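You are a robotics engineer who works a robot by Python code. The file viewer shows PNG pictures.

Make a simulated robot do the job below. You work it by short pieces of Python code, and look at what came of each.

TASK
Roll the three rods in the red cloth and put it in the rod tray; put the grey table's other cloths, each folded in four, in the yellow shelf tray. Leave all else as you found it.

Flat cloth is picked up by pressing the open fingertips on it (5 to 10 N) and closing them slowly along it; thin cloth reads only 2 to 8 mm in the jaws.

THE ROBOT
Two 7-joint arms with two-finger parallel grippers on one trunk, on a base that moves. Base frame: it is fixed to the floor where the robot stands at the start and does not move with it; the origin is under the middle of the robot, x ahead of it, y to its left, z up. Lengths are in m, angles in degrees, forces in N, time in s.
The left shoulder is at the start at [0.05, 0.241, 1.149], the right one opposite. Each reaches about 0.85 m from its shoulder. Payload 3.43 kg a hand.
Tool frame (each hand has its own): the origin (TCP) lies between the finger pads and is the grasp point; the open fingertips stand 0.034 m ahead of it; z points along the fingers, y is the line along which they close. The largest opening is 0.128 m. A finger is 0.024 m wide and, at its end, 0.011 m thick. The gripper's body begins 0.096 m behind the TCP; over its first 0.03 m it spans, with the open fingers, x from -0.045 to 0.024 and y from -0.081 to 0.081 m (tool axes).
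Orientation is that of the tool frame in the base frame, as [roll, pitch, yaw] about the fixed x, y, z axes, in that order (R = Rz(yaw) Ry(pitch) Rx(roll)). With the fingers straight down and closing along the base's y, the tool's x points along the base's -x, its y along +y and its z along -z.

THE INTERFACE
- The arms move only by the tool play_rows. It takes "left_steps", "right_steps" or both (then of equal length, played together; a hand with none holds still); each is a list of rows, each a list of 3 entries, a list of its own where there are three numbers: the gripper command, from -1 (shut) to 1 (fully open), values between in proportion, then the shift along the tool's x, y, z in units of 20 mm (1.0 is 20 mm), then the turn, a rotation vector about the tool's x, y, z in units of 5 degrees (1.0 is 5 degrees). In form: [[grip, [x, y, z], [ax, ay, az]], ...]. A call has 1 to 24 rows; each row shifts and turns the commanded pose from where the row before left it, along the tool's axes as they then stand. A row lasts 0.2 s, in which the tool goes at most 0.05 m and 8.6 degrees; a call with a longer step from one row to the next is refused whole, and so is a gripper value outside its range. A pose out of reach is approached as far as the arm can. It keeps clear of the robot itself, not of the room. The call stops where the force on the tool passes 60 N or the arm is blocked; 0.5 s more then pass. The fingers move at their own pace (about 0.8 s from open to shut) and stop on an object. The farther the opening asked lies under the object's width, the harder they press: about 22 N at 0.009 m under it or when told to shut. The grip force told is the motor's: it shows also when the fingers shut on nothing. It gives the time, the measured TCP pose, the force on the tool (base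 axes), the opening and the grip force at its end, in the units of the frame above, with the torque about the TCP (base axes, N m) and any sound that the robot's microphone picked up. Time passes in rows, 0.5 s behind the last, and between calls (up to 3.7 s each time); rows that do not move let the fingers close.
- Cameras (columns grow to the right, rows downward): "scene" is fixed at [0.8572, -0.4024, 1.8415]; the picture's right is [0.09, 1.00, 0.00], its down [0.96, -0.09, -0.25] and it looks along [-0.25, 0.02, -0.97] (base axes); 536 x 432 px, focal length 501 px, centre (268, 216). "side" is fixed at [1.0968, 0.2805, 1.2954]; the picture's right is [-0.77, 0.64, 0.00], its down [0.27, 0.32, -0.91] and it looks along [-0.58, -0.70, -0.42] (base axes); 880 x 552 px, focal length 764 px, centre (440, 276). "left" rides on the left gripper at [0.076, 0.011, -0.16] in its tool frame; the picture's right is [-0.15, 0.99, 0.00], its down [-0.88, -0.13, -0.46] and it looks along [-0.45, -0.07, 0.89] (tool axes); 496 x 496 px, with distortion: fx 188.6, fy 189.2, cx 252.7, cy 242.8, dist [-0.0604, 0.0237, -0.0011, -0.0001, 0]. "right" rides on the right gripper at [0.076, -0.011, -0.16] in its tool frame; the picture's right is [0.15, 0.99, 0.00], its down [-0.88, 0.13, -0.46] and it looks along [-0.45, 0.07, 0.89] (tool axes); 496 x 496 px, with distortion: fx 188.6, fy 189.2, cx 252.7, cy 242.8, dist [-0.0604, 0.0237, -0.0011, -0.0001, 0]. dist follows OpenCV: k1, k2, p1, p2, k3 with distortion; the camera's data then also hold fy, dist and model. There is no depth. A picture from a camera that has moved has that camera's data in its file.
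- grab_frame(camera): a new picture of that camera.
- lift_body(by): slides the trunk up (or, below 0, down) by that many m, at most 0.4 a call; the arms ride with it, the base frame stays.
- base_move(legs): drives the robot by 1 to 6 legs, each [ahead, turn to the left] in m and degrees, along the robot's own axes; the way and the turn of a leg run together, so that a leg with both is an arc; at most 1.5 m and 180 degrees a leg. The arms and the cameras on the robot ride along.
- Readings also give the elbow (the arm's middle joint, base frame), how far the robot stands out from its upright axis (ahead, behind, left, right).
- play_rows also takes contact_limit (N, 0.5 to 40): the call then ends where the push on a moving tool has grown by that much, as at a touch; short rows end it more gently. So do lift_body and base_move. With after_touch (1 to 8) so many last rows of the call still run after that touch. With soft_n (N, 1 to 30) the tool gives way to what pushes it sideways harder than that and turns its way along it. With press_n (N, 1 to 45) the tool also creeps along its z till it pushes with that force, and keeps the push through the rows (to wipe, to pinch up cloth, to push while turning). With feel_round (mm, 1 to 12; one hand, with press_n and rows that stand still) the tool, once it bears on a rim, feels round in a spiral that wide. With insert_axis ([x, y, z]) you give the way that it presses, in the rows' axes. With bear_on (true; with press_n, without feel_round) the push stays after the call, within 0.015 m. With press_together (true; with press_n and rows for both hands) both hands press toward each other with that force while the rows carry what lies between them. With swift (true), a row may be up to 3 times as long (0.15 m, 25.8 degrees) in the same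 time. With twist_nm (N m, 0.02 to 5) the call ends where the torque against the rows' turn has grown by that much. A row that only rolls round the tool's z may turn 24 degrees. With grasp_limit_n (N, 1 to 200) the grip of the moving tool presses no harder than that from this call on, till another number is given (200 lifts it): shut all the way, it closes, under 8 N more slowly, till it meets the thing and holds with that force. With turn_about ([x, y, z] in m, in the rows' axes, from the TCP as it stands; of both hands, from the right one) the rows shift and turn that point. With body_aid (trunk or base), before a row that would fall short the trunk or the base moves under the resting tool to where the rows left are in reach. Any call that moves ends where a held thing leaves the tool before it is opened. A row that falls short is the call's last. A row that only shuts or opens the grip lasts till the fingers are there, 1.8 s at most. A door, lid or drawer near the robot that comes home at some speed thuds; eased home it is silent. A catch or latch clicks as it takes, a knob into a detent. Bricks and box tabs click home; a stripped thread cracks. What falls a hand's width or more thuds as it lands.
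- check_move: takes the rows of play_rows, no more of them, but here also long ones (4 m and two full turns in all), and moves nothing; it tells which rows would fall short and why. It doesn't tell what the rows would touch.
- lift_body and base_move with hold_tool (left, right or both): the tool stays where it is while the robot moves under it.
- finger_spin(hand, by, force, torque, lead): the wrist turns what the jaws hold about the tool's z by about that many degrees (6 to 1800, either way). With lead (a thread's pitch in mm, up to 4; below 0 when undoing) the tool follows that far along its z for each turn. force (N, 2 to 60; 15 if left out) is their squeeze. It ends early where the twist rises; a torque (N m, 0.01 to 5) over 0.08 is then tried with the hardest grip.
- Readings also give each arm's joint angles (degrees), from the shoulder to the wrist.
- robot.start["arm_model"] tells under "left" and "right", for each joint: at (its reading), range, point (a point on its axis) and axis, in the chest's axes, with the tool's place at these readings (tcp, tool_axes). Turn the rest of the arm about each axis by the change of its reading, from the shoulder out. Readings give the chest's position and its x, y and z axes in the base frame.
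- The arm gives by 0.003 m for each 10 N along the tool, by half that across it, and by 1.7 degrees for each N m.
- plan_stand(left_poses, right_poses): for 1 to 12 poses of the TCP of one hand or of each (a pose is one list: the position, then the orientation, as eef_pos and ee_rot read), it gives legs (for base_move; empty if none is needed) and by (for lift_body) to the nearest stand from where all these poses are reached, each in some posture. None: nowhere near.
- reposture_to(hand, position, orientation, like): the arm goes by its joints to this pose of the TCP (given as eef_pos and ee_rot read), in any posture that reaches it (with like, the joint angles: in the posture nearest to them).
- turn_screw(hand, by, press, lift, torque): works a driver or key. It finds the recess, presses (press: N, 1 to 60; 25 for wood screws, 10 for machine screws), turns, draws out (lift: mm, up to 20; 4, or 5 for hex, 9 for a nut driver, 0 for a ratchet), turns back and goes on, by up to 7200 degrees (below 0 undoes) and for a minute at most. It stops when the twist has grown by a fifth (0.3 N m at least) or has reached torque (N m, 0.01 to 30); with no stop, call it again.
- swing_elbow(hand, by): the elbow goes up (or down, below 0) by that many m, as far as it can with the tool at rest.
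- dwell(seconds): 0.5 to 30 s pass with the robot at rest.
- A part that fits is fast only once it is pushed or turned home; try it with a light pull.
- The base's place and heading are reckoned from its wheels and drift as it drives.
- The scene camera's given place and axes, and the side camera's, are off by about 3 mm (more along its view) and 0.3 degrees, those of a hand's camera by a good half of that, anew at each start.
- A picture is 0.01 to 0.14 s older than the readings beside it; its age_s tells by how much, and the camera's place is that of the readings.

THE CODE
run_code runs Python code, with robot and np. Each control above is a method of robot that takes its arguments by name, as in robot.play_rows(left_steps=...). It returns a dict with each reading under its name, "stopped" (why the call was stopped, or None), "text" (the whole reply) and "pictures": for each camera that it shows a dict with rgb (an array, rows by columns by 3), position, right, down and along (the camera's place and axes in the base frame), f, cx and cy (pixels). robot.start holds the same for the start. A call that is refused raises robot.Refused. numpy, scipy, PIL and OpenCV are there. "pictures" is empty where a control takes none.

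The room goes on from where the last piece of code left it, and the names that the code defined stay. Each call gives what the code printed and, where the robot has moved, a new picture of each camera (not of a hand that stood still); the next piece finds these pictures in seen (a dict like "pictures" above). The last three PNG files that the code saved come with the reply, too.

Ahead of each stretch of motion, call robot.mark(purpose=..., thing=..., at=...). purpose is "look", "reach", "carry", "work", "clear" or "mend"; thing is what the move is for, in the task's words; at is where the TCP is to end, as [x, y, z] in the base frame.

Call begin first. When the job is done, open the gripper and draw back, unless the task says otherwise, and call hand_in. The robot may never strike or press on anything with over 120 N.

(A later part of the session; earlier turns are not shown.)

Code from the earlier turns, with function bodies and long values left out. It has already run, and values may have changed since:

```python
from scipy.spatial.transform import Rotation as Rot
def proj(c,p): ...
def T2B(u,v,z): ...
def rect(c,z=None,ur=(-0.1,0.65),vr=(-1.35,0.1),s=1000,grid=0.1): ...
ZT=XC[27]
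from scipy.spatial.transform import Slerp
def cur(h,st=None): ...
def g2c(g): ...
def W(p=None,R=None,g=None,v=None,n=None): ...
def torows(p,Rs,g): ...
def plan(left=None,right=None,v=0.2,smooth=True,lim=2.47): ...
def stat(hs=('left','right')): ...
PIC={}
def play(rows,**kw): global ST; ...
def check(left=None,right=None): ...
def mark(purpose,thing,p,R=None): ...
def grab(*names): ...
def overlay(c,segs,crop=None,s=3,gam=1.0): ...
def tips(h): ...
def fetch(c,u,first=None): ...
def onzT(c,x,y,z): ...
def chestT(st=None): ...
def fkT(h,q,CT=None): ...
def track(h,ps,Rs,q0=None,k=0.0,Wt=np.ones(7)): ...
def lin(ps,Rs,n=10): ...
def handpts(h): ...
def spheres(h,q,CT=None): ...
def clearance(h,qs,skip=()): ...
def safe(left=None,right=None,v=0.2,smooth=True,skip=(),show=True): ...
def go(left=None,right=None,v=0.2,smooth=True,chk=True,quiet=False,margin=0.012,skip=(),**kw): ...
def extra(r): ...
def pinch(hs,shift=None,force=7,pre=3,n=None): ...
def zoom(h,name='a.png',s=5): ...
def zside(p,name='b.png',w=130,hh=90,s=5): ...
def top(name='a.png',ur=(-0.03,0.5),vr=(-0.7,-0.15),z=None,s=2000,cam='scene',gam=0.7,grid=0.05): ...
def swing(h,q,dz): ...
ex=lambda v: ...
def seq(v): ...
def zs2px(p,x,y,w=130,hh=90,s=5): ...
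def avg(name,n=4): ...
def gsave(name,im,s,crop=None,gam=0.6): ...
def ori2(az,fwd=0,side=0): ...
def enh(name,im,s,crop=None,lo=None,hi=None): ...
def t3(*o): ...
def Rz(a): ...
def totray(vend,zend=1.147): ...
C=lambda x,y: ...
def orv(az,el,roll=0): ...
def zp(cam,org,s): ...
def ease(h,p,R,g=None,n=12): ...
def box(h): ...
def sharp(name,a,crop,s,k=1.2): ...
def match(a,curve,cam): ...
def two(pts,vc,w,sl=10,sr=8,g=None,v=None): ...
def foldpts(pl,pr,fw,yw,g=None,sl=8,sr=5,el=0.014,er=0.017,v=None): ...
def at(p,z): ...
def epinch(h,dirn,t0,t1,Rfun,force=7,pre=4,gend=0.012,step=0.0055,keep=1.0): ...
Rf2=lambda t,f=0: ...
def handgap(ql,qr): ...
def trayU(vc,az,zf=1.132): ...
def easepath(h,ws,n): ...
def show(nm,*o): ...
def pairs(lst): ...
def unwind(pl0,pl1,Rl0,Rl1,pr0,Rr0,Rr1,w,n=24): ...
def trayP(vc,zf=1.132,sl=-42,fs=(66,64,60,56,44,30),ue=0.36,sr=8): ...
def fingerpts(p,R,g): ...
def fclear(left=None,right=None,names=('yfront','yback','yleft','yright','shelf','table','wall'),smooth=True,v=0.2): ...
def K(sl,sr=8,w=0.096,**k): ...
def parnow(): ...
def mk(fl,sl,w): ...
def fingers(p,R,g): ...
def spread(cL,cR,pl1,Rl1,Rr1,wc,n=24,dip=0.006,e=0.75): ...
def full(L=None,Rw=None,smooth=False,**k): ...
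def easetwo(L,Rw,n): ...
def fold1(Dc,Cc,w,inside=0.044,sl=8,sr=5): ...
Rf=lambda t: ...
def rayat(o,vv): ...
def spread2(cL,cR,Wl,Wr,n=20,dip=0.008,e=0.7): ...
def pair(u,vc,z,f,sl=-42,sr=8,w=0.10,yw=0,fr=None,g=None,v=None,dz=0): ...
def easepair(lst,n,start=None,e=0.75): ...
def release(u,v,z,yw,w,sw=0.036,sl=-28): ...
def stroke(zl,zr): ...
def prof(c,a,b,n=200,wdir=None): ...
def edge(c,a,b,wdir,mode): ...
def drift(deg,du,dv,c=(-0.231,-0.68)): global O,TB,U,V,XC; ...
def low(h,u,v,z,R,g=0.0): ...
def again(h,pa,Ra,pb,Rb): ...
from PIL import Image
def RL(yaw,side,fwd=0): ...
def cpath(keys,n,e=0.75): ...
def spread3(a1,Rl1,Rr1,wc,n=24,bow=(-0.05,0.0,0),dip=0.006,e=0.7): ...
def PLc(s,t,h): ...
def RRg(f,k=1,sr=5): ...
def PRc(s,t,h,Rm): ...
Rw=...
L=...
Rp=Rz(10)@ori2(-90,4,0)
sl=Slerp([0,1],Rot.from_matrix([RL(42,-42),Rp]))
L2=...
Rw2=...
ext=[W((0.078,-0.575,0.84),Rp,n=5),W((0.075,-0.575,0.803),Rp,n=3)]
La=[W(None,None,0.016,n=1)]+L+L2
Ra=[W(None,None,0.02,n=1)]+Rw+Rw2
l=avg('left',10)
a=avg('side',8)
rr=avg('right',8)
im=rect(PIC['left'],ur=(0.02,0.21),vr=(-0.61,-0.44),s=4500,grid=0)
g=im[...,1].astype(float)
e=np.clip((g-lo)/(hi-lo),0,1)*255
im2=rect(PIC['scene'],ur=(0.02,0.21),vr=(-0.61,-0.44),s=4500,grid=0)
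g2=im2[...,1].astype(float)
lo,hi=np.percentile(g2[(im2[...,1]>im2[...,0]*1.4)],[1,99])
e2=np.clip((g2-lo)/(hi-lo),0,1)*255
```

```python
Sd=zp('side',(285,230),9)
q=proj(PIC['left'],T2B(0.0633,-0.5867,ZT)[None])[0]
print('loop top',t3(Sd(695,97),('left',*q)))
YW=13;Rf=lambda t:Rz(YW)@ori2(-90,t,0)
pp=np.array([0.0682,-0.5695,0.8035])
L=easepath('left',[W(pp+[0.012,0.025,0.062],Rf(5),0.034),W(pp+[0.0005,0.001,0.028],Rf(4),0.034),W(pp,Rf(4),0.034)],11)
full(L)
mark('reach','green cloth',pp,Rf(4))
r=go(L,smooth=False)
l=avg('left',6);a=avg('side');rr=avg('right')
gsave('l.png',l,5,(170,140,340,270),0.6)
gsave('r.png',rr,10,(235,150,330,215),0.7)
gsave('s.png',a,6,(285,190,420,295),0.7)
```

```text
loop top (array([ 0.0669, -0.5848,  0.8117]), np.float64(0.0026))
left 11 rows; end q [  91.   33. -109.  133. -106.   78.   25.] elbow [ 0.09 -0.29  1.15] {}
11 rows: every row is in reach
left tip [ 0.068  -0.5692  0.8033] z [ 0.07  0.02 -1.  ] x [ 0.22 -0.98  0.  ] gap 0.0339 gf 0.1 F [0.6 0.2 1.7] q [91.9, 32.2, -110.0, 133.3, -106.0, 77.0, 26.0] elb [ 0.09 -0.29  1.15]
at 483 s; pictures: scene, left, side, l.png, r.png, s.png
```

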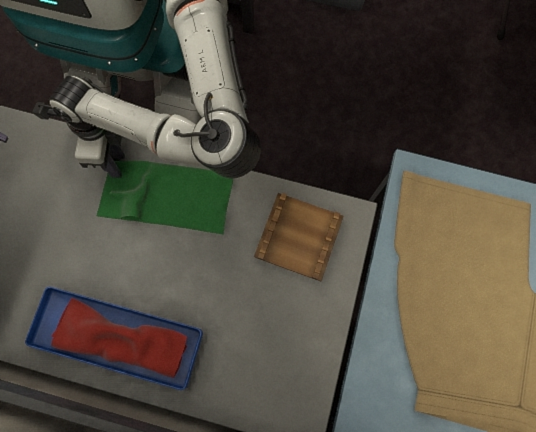

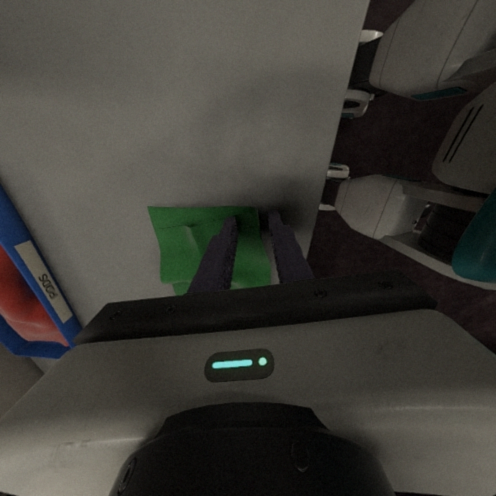

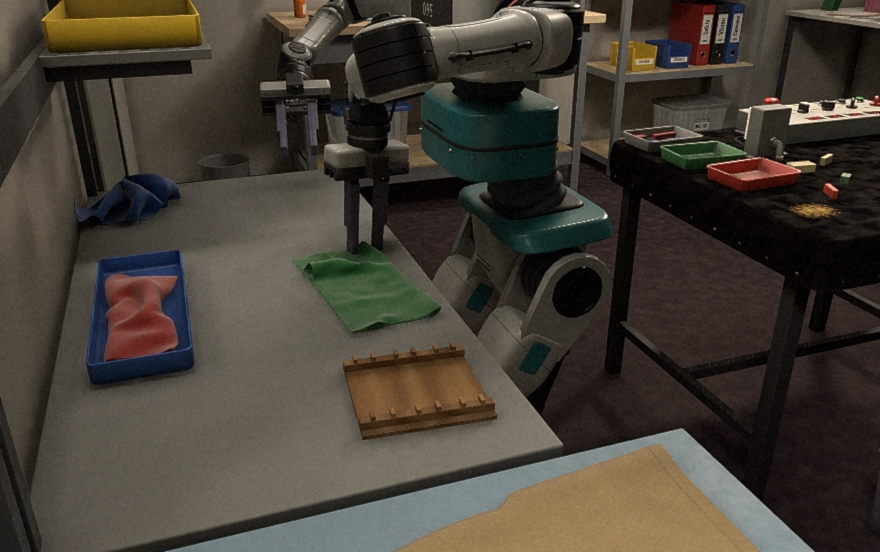

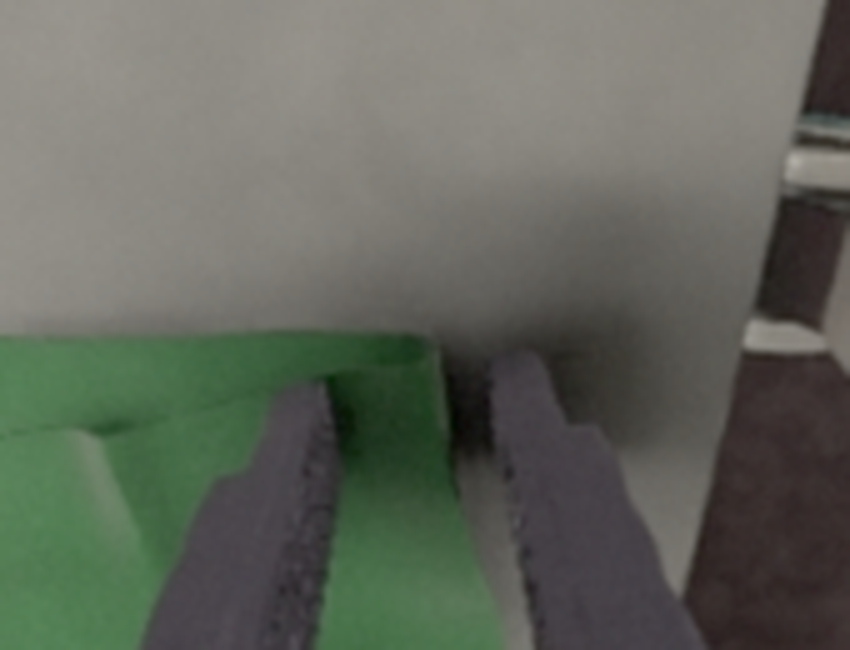

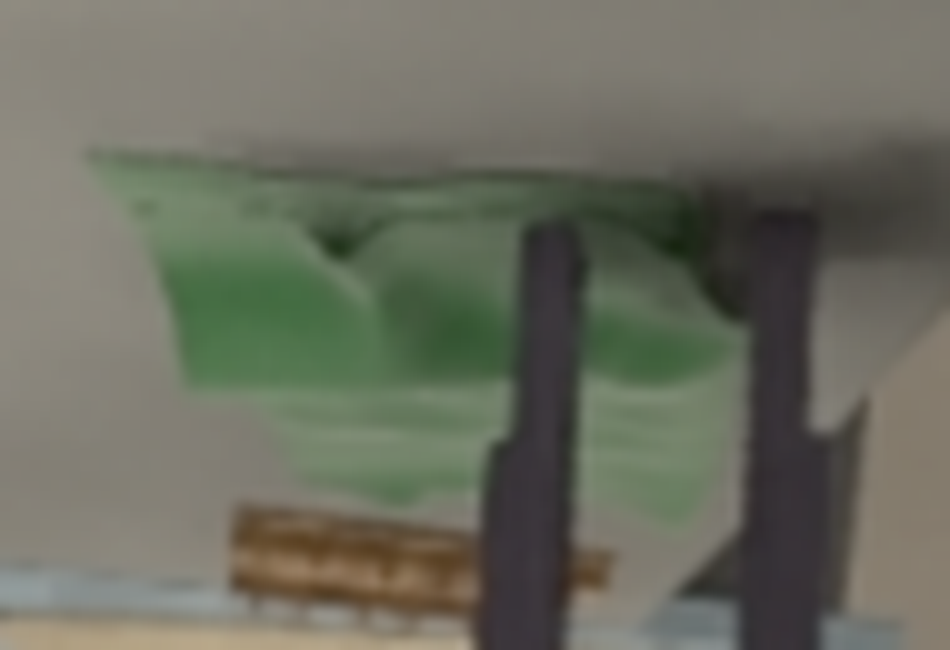

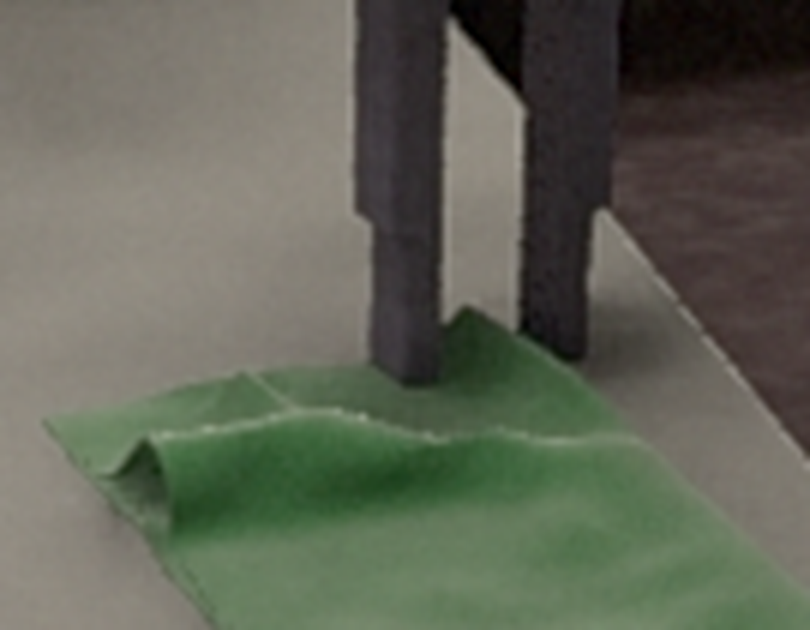

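```python
n13=Rz(YW)[:,0]
mark('work','green cloth',pp+0.012*n13,Rf(8))
r=epinch('left',n13,4,8,Rf,force=7,pre=3,step=0.005)
l=avg('left',6);a=avg('side');rr=avg('right')
gsave('l.png',l,5,(170,140,340,270),0.6)
gsave('r.png',rr,10,(235,150,330,215),0.7)
gsave('s.png',a,6,(285,190,420,295),0.7)
```

```text
left tip [ 0.0809 -0.5669  0.8019] z [ 0.13  0.03 -0.99] x [ 0.22 -0.98  0.  ] gap 0.0073 gf 7.9 F [-2.9 -0.9  5.7] q [92.0, 31.5, -110.8, 133.5, -109.8, 78.1, 27.7] elb [ 0.09 -0.29  1.15]
at 485 s; pictures: scene, left, side, l.png, r.png, s.png
```

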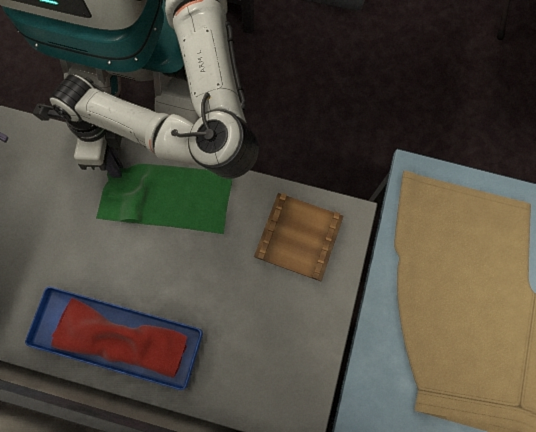

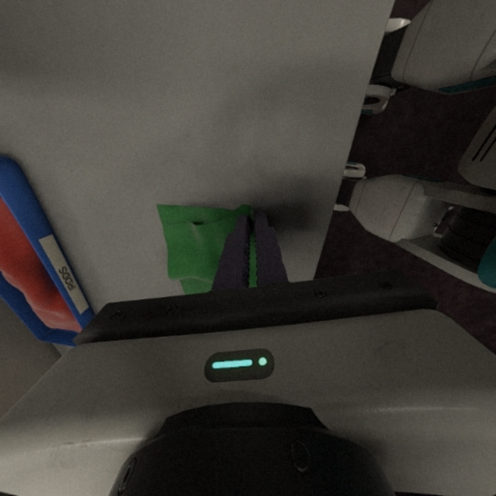

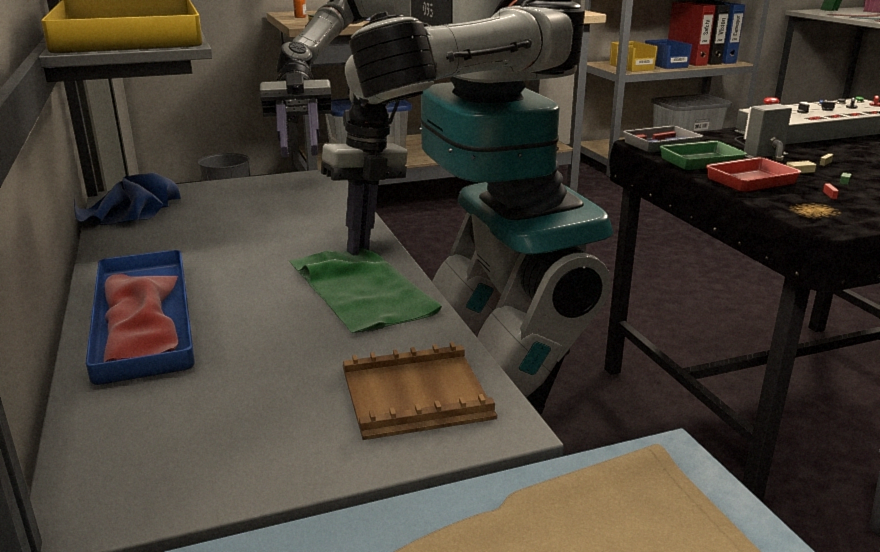

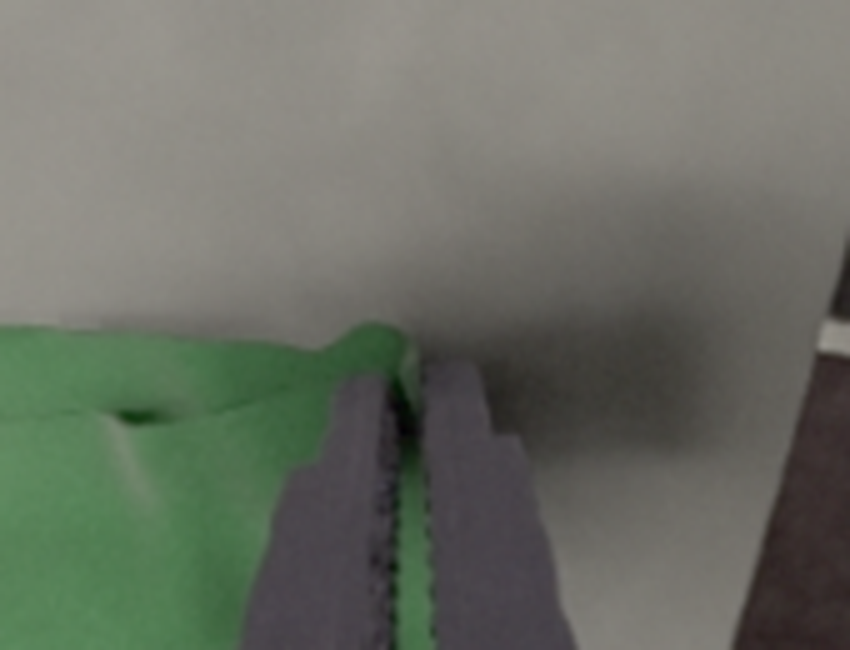

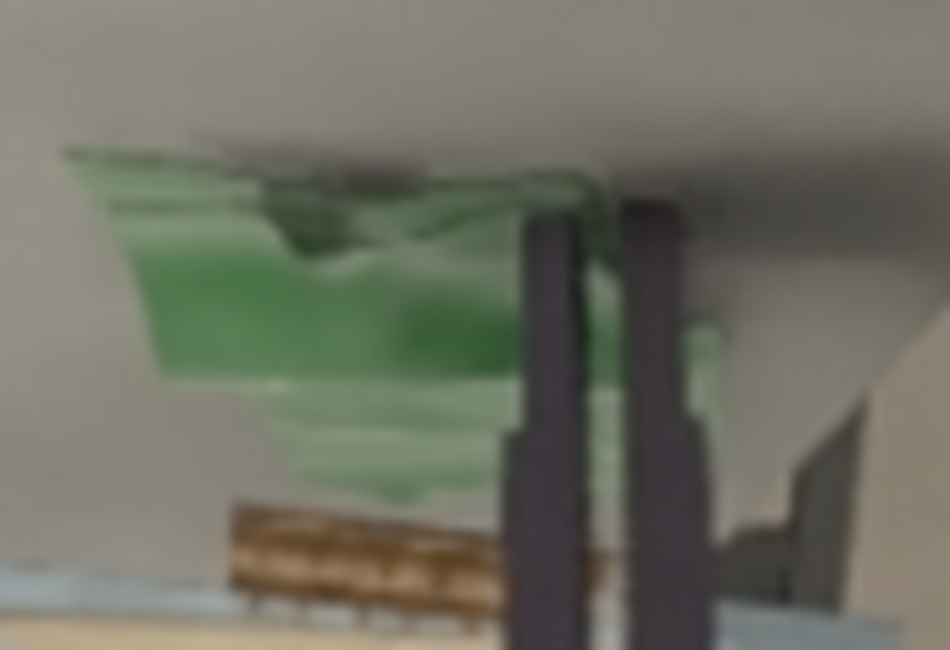

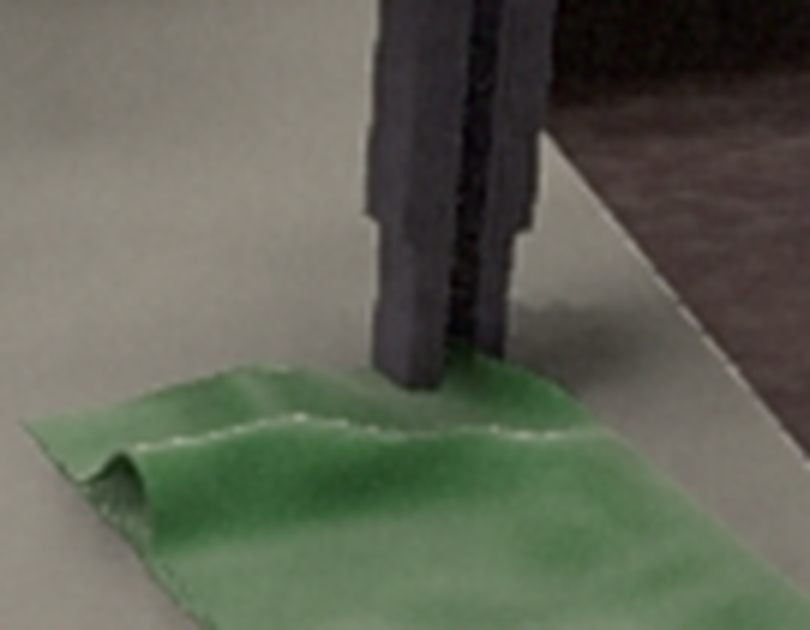

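```python
r=robot.dwell(seconds=0.5);ST=r;extra(r);stat(['left'])
l=avg('left',6);a=avg('side',6);rr=avg('right',8)
gsave('l.png',l,10,(205,185,295,245),0.6)
gsave('r.png',rr,18,(265,155,320,190),0.7)
gsave('s.png',a,14,(330,230,395,275),0.7)
```

```text
left tip [ 0.0809 -0.5669  0.8019] z [ 0.13  0.03 -0.99] x [ 0.22 -0.98  0.  ] gap 0.0073 gf 8.1 F [-2.8 -0.9  5.8] q [92.0, 31.5, -110.8, 133.5, -109.8, 78.1, 27.8] elb [ 0.09 -0.29  1.15]
at 485 s; pictures: scene, side, l.png, r.png, s.png
```

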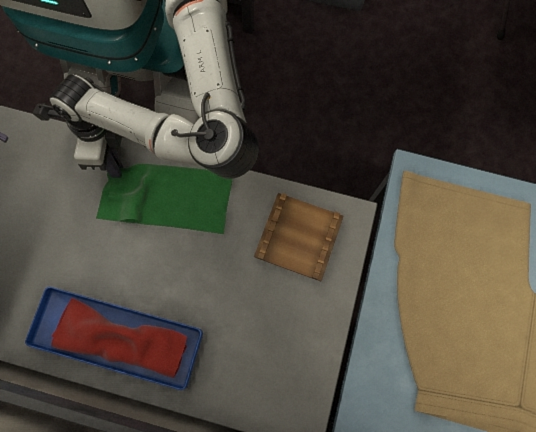

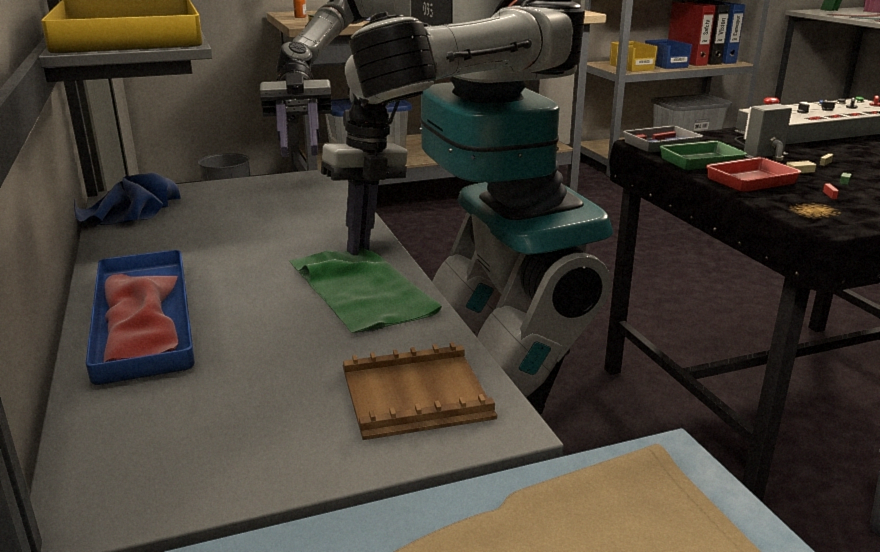

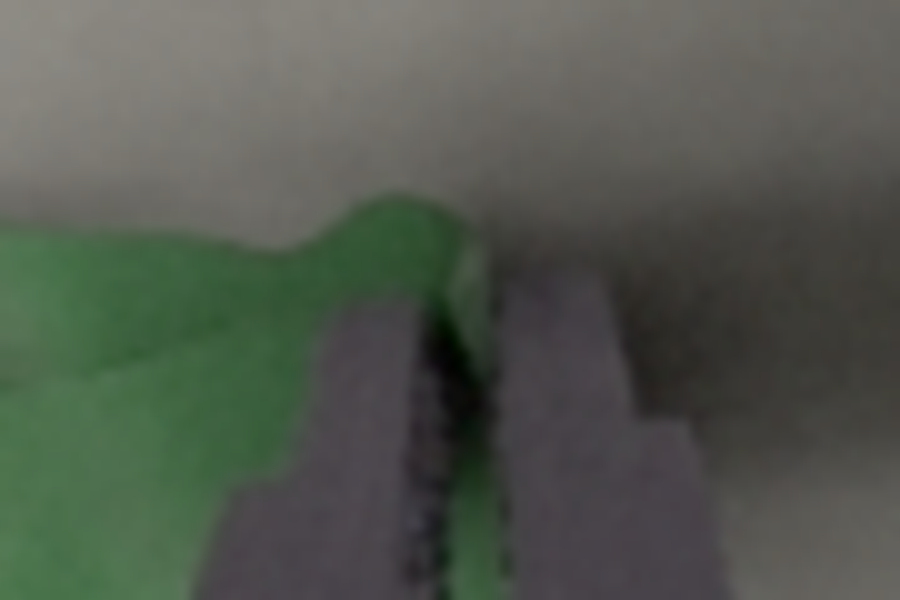

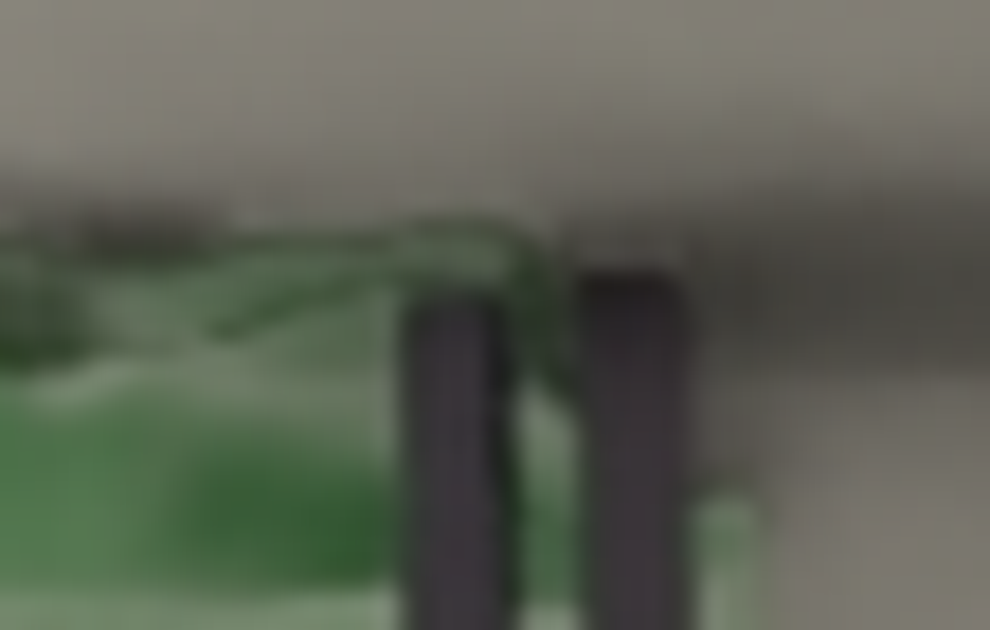

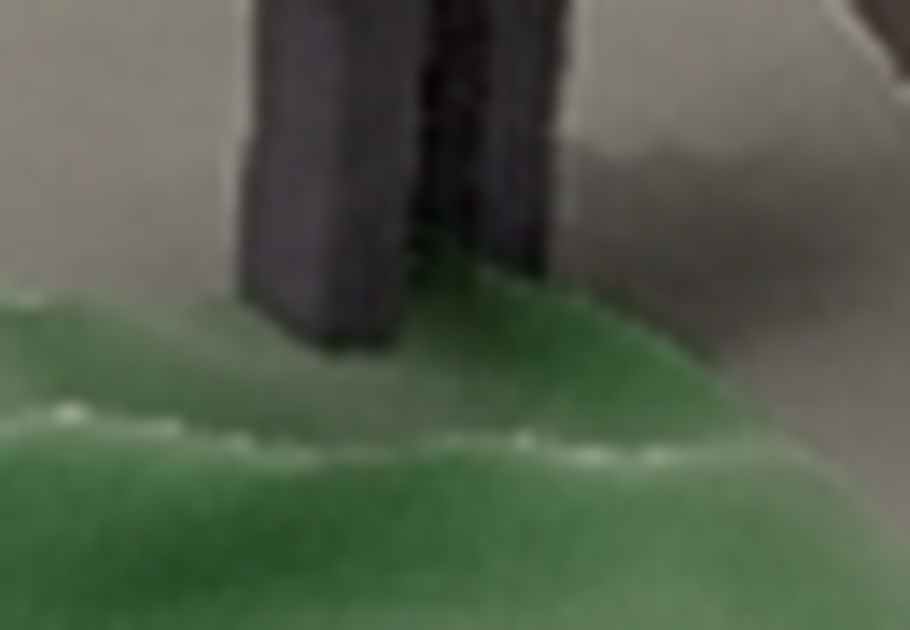

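```python
print(r['text'][:600]);print(g2c(0.0))
p,Rm=cur('left')
r=go([W(p+[0,0,0.0012],None,0.0,n=1),W(p+[0,0,0.002],None,0.0,n=1),W(None,None,0.0,n=1)],smooth=False)
print(r['text'][:300])
l=avg('left',6);rr=avg('right',8)
gsave('l.png',l,10,(205,185,295,245),0.6)
gsave('r.png',rr,18,(265,155,320,190),0.7)
```

```text
t: 485.4
left_eef_pos: [0.4305, -0.705, 0.8356]
left_ee_rot: [-172.2, 0.0, -99.1]
left_wrist_force: [-2.9, 0.2, 5.8]
left_mean force: [-2.9, 0.2, 5.83]
left_ft_torque: [0.07, -0.14, 0.0]
left_finger_gap: 0.0073
left_grip_force: 8.1
left_joint angles: [92.0, 31.5, -110.8, 133.5, -109.8, 78.1, 27.8]
left_elbow: [0.549, -0.453, 1.153]
right_eef_pos: [0.4011, -0.9224, 0.9451]
right_ee_rot: [179.4, 64.8, -122.3]
right_wrist_force: [0.3, 1.9, -0.4]
right_mean force: [0.26, 1.86, -0.54]
right_ft_torque: [-0.16, 0.16, 0.05]
right_finger_gap: 0.04
right_grip_force: 0.0
right_joint angles: [84.3, 75.8, 
-1.0
left tip [ 0.0814 -0.5664  0.8023] z [ 0.13  0.03 -0.99] x [ 0.22 -0.98  0.  ] gap 0.0067 gf 6.3 F [-1.7 -2.1  2.5] q [92.1, 31.7, -110.8, 133.6, -109.8, 78.1, 27.7] elb [ 0.09 -0.29  1.15]
t: 486.1
left_eef_pos: [0.4311, -0.7047, 0.836]
left_ee_rot: [-172.2, 0.0, -99.1]
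left_wrist_force: [-2.4, -1.3, 2.5]
left_ft_torque: [0.21, -0.22, -0.09]
left_finger_gap: 0.0067
left_grip_force: 6.3
left_joint angles: [92.1, 31.7, -110.8, 133.6, -109.8, 78.1, 27.7]
left_elbow: [0.549, -0.452, 1.154
at 486 s; pictures: scene, side, l.png, r.png
```

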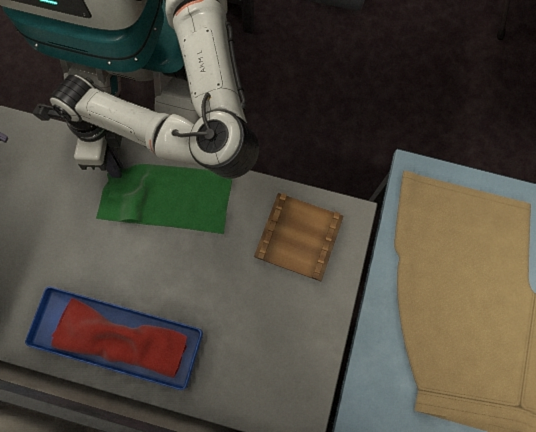

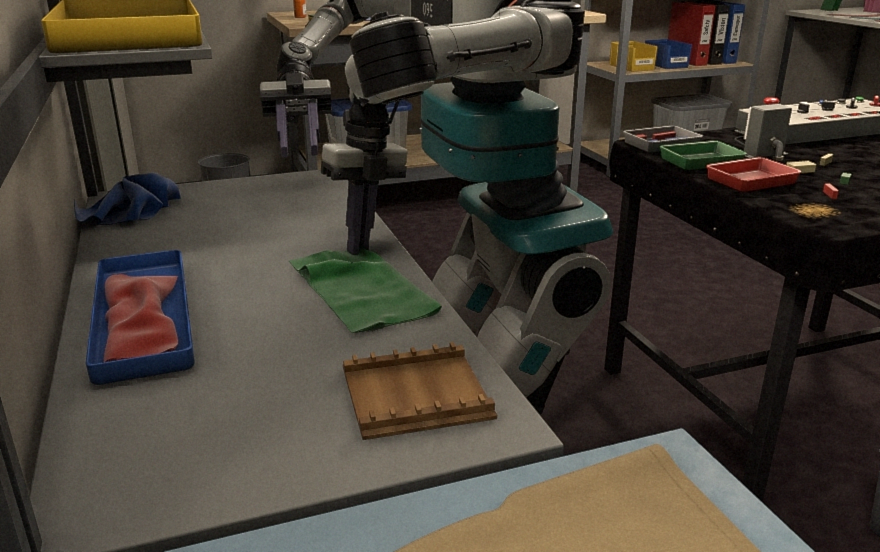

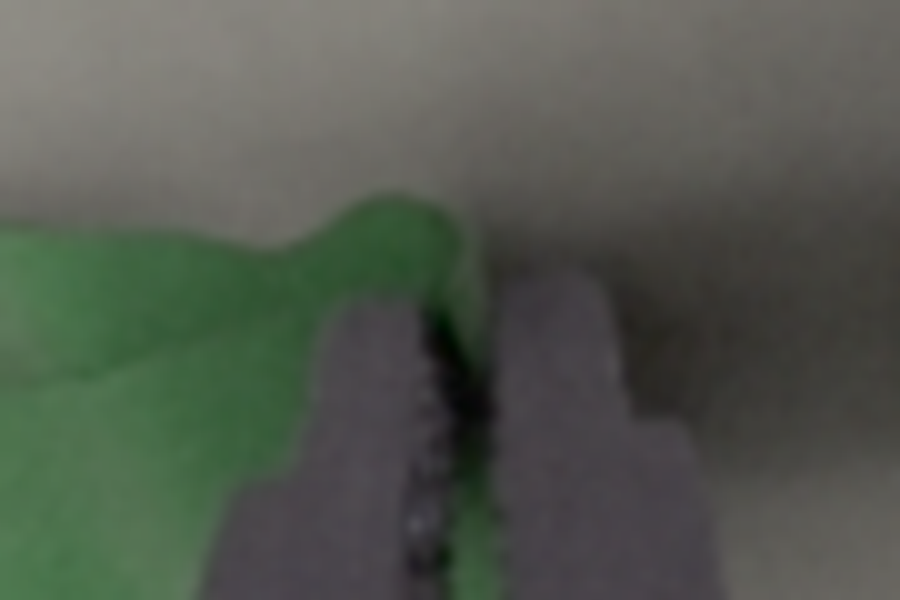

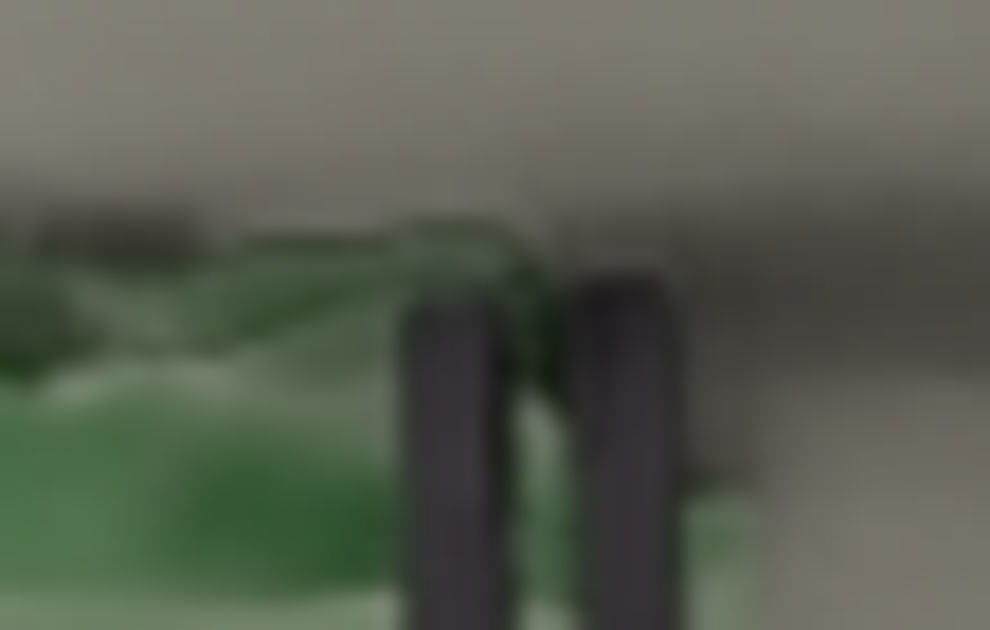

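```python
r=play({'left':[[-1,[0,0,0],[0,0,0]]]*2},grasp_limit_n=22);stat(['left']);print(r['stopped']);print(r['text'][-500:])
```

```text
left tip [ 0.0814 -0.5664  0.8023] z [ 0.13  0.03 -0.99] x [ 0.22 -0.98  0.  ] gap 0.0067 gf 6.9 F [-1.7 -2.   2.5] q [92.1, 31.7, -110.8, 133.6, -109.8, 78.1, 27.7] elb [ 0.09 -0.29  1.15]
None
ight_finger_gap: 0.04
right_grip_force: 0.1
right_joint angles: [84.4, 75.8, -106.9, 128.4, 139.7, -24.9, -73.9]
right_elbow: [0.039, -1.245, 1.136]
left joints allow a turn about the tool's z of: [210.0, -150.0]
trunk travel left (down, up): [-0.322, 0.079]
robot x, y, heading: [0.1027, -0.6909, -21.8]
stands out: [0.41, 0.28, 0.45, 0.6]
chest position: [0.1044, -0.6932, 1.1509]
chest axes: [[0.929, -0.37, 0.0002], [0.37, 0.929, 0.0001], [-0.0002, 0.0, 1.0]]
stops so far: 1, the hardest at 75 N
at 487 s; pictures: scene, side
```

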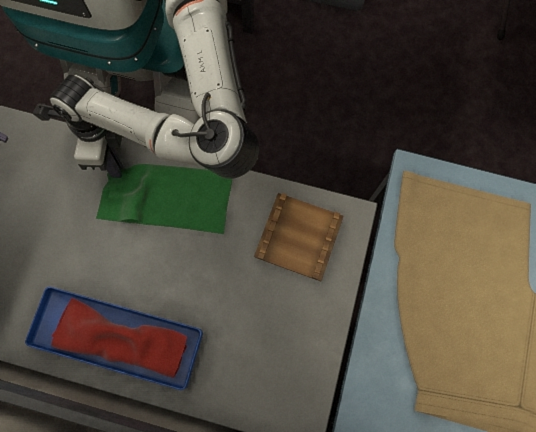

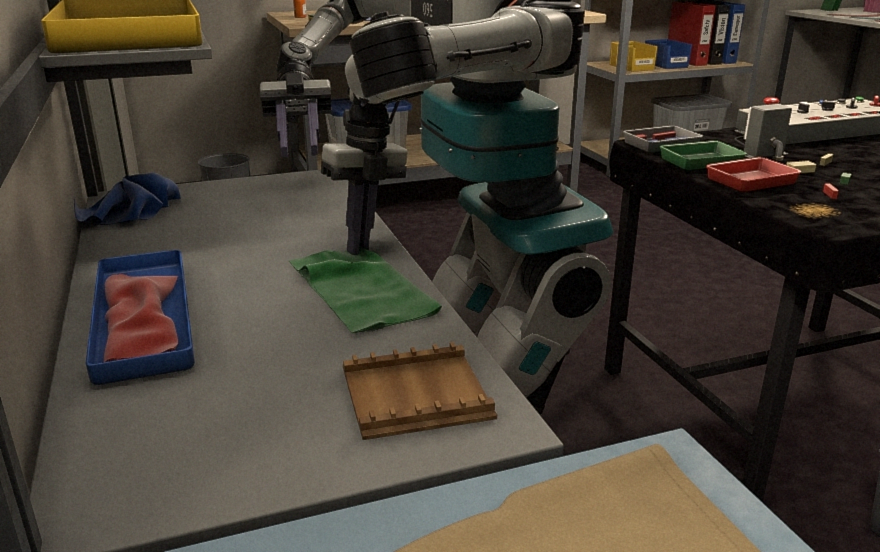

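```python
Rh=Rz(16)@ori2(-90,-2,-24)
Lall=easepath('left',[W((0.088,-0.555,0.84),Rz(13)@ori2(-90,6,-6)),W((0.115,-0.50,0.93),Rz(14)@ori2(-90,2,-16)),W((0.145,-0.445,1.02),Rz(16)@ori2(-90,-1,-23)),W((0.155,-0.43,1.072),Rh)],20)
full(Lall)
mark('carry','green cloth',Lall[-1]['p'],Rh)
r=go(Lall[:6],smooth=False,grasp_limit_n=200)
l=avg('left',4);a=avg('side')
gsave('l.png',l,4,(150,130,350,280),0.6)
gsave('s.png',a,4,(260,170,480,350),0.7)
```

```text
left 20 rows; end q [112.  72. -83. 112. -59.  93. -27.] elbow [-0.08 -0.15  1.19] {}
20 rows: every row is in reach
left tip [ 0.0919 -0.5482  0.8558] z [ 0.12 -0.1  -0.99] x [ 0.21 -0.97  0.13] gap 0.0028 gf 22.3 F [-1.7  0.1 -0.4] q [97.7, 46.6, -104.8, 138.1, -100.8, 74.2, 15.4] elb [ 0.04 -0.22  1.18]
at 488 s; pictures: scene, left, side, l.png, s.png
```

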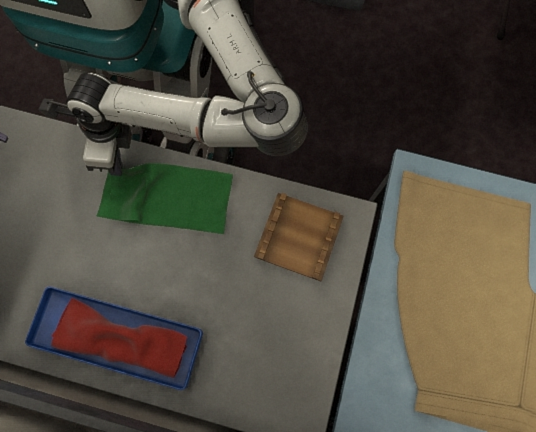

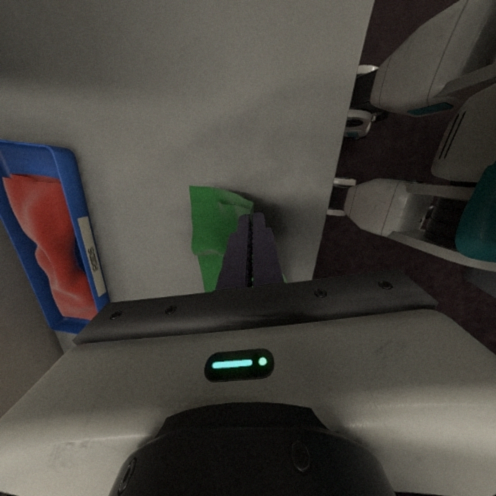

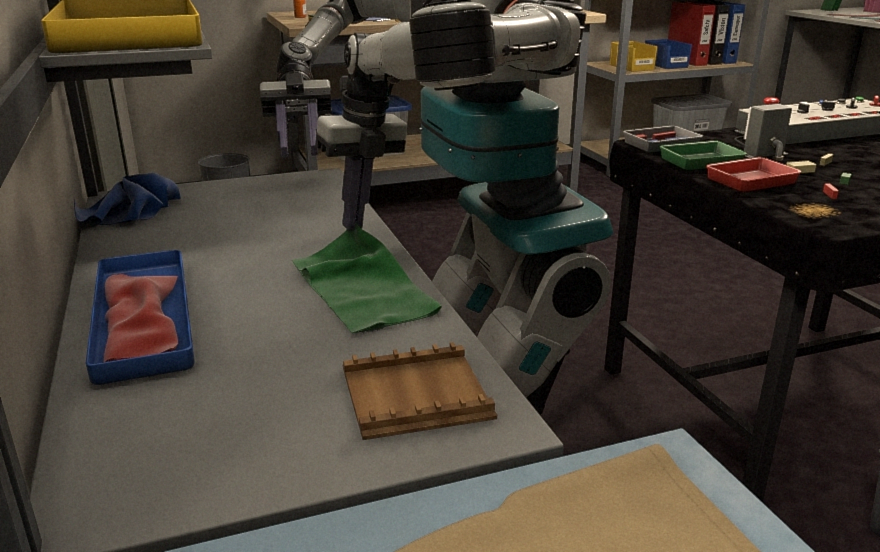

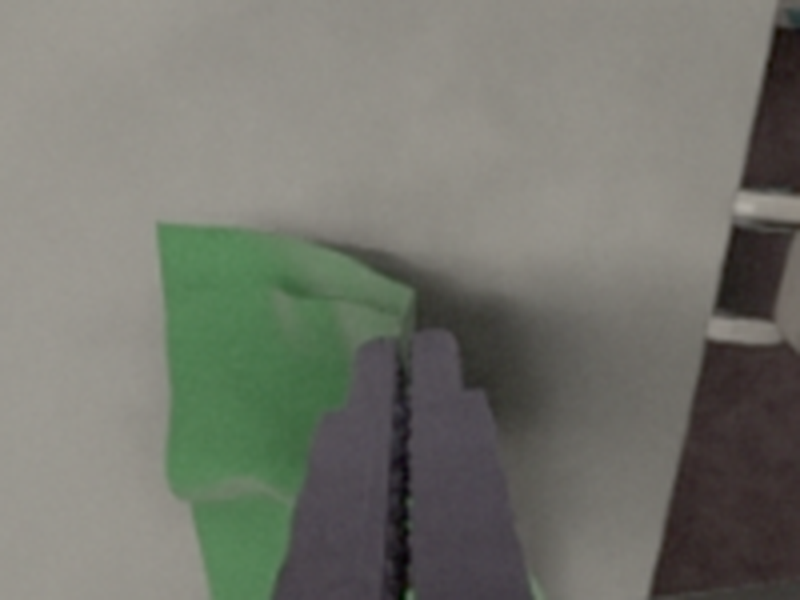

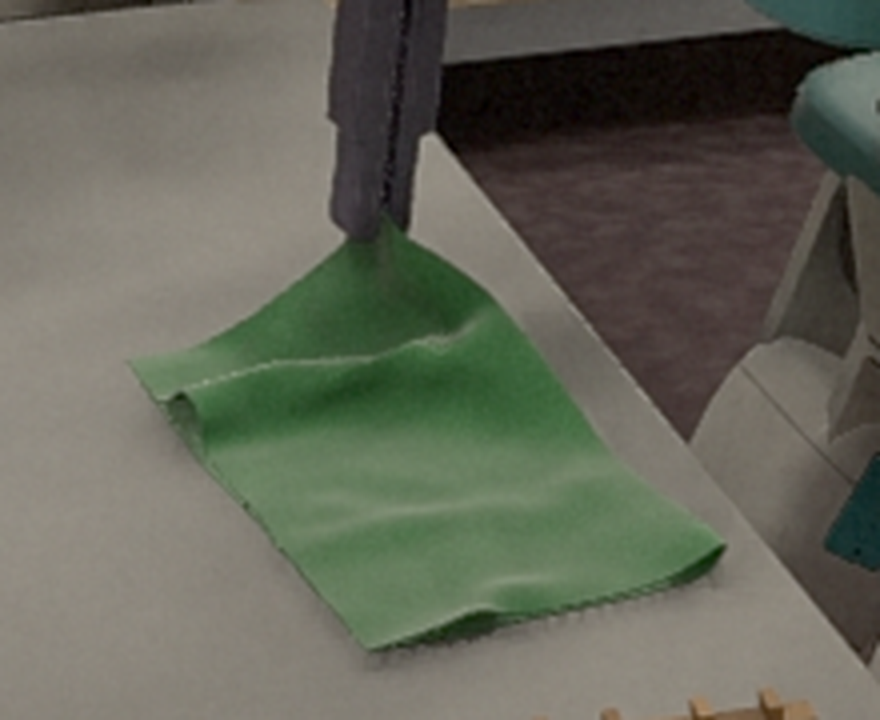

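```python
L=easepath('left',[W((0.115,-0.50,0.93),Rz(14)@ori2(-90,2,-16)),W((0.143,-0.445,1.02),Rz(16)@ori2(-90,-1,-23)),W((0.15,-0.43,1.066),Rh)],14)
r=go(L,smooth=False)
l=avg('left',4);a=avg('side');rr=avg('right');sc=avg('scene')
gsave('h.png',np.hstack([l,rr]),1.5,None,0.7)
gsave('s.png',a,3,(240,60,480,350),0.7)
gsave('sc.png',sc,5,(60,130,260,270),0.6)
```

```text
left tip [ 0.1509 -0.4282  1.0647] z [ 0.08 -0.4  -0.91] x [ 0.27 -0.87  0.41] gap 0.0028 gf 22.3 F [-0.8 -1.8  1.7] q [113.7, 73.7, -86.0, 113.3, -58.5, 91.6, -27.4] elb [-0.09 -0.14  1.2 ]
at 493 s; pictures: scene, left, side, h.png, s.png, sc.png
```

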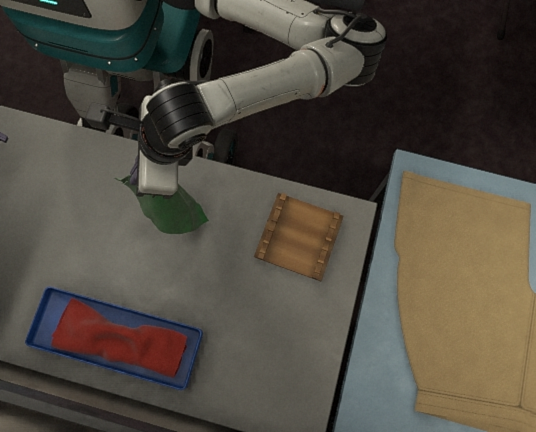

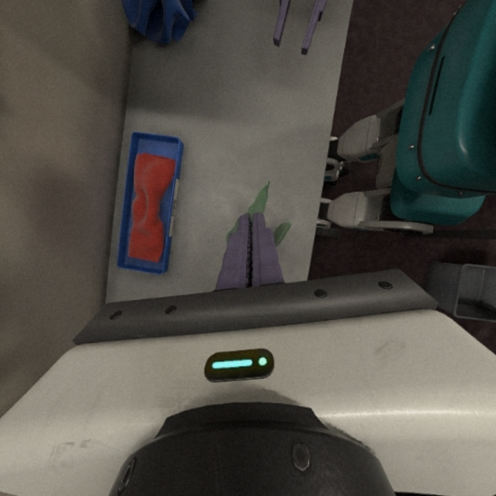

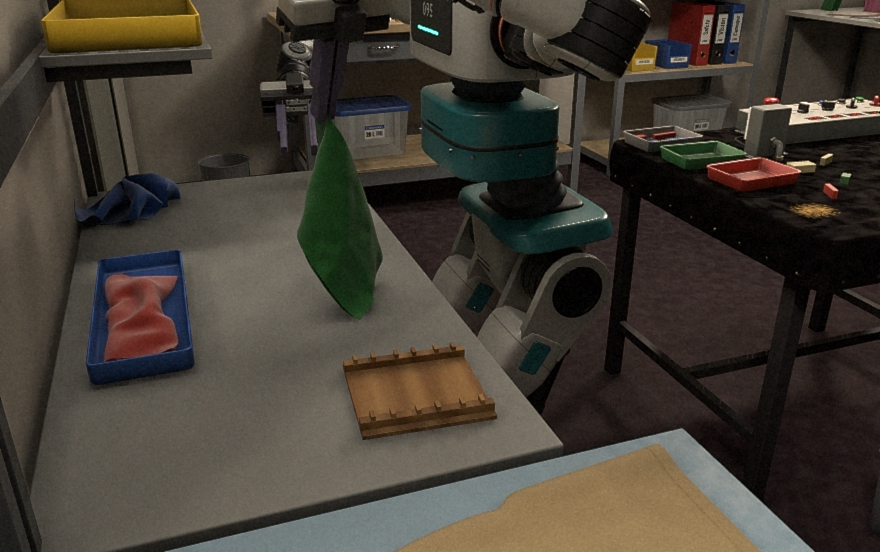

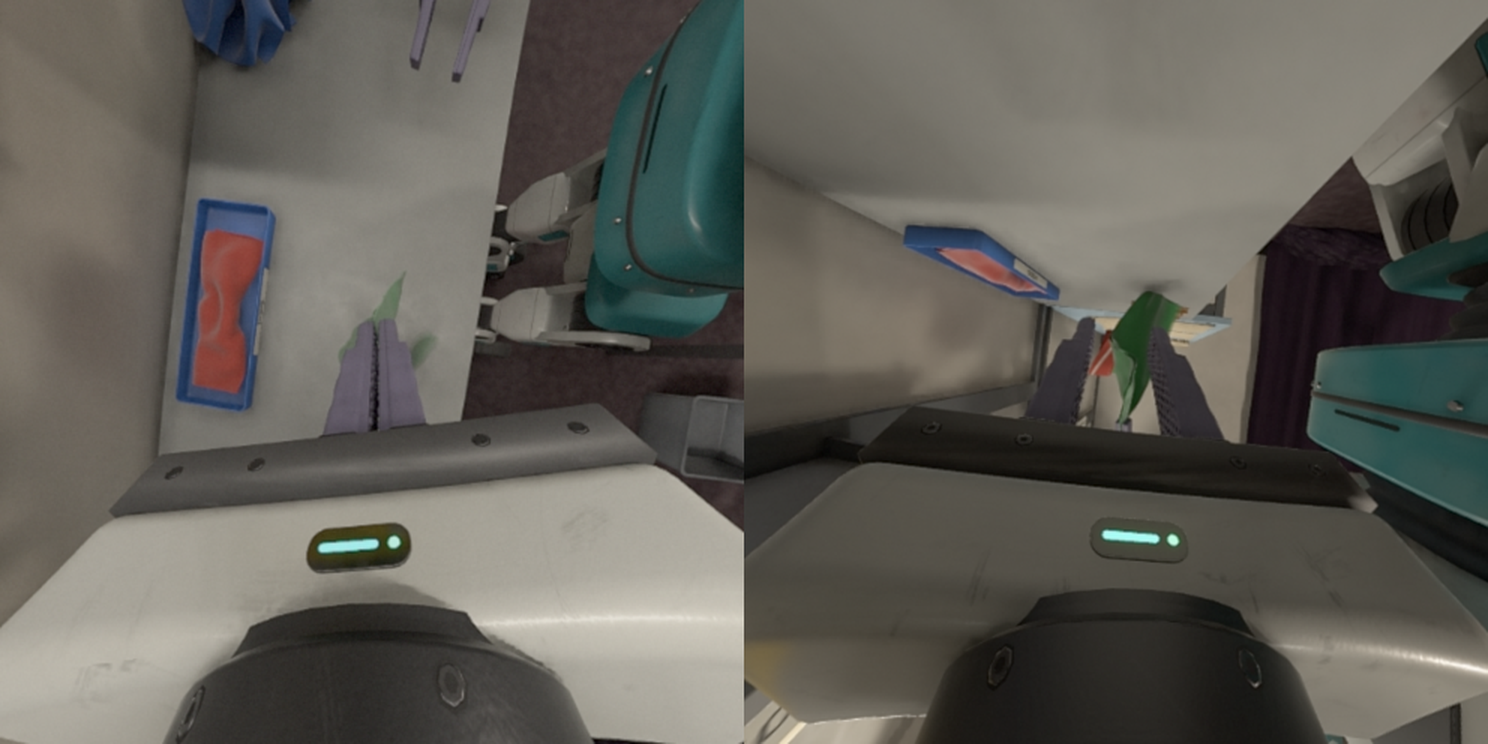

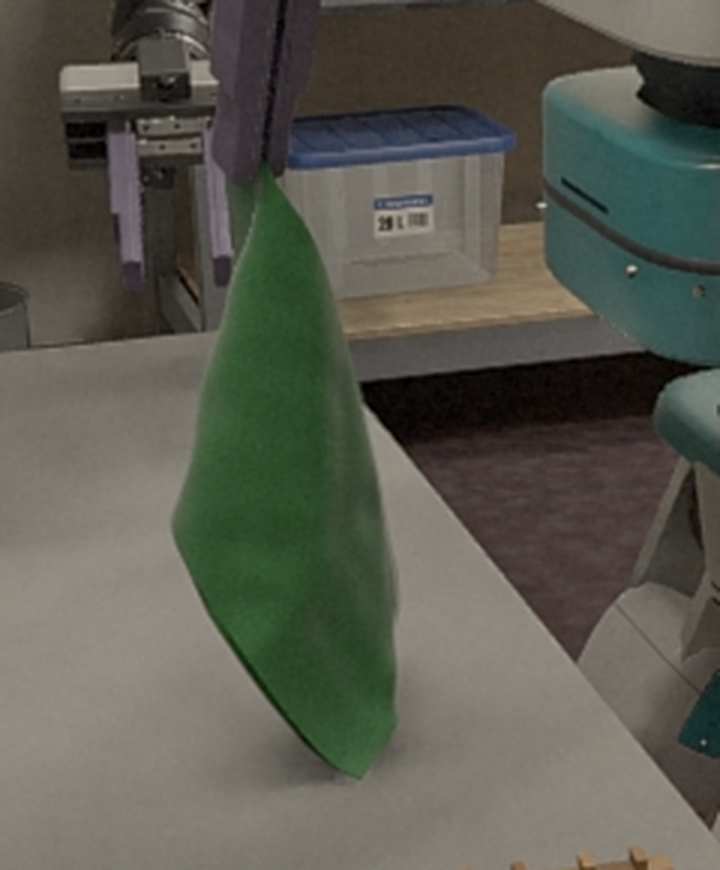

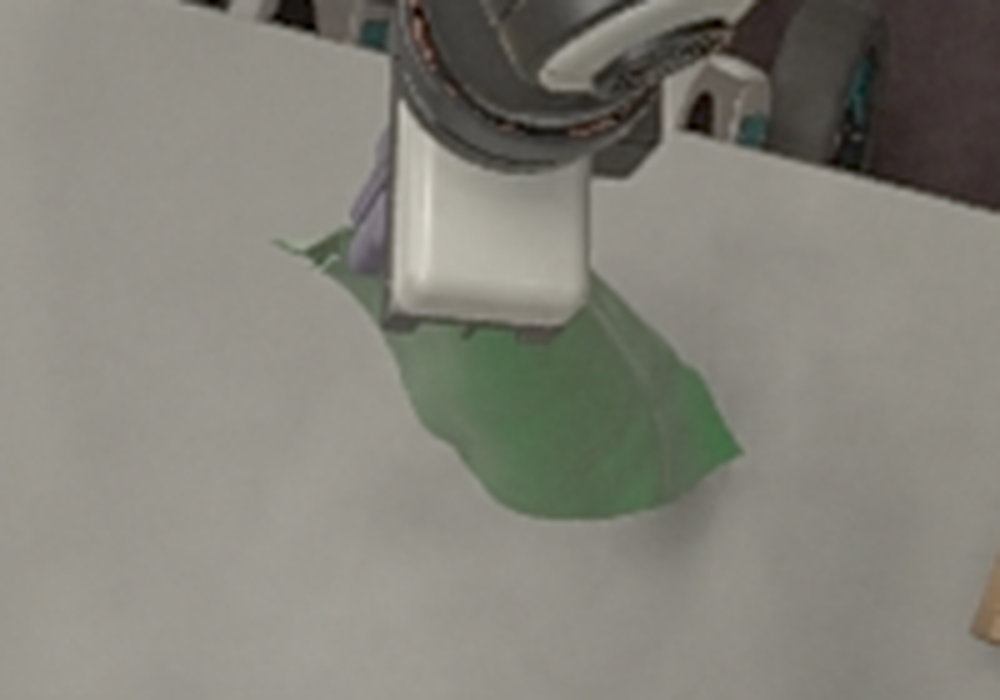

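```python
l=avg('left',10);rr=avg('right',10);sc=avg('scene',8)
gsave('l.png',l,14,(232,170,295,230),0.7)
gsave('r.png',rr,9,(225,185,305,295),0.7)
gsave('sc.png',sc,18,(105,165,155,205),0.6)
```

```text
at 493 s; pictures: l.png, r.png, sc.png
```

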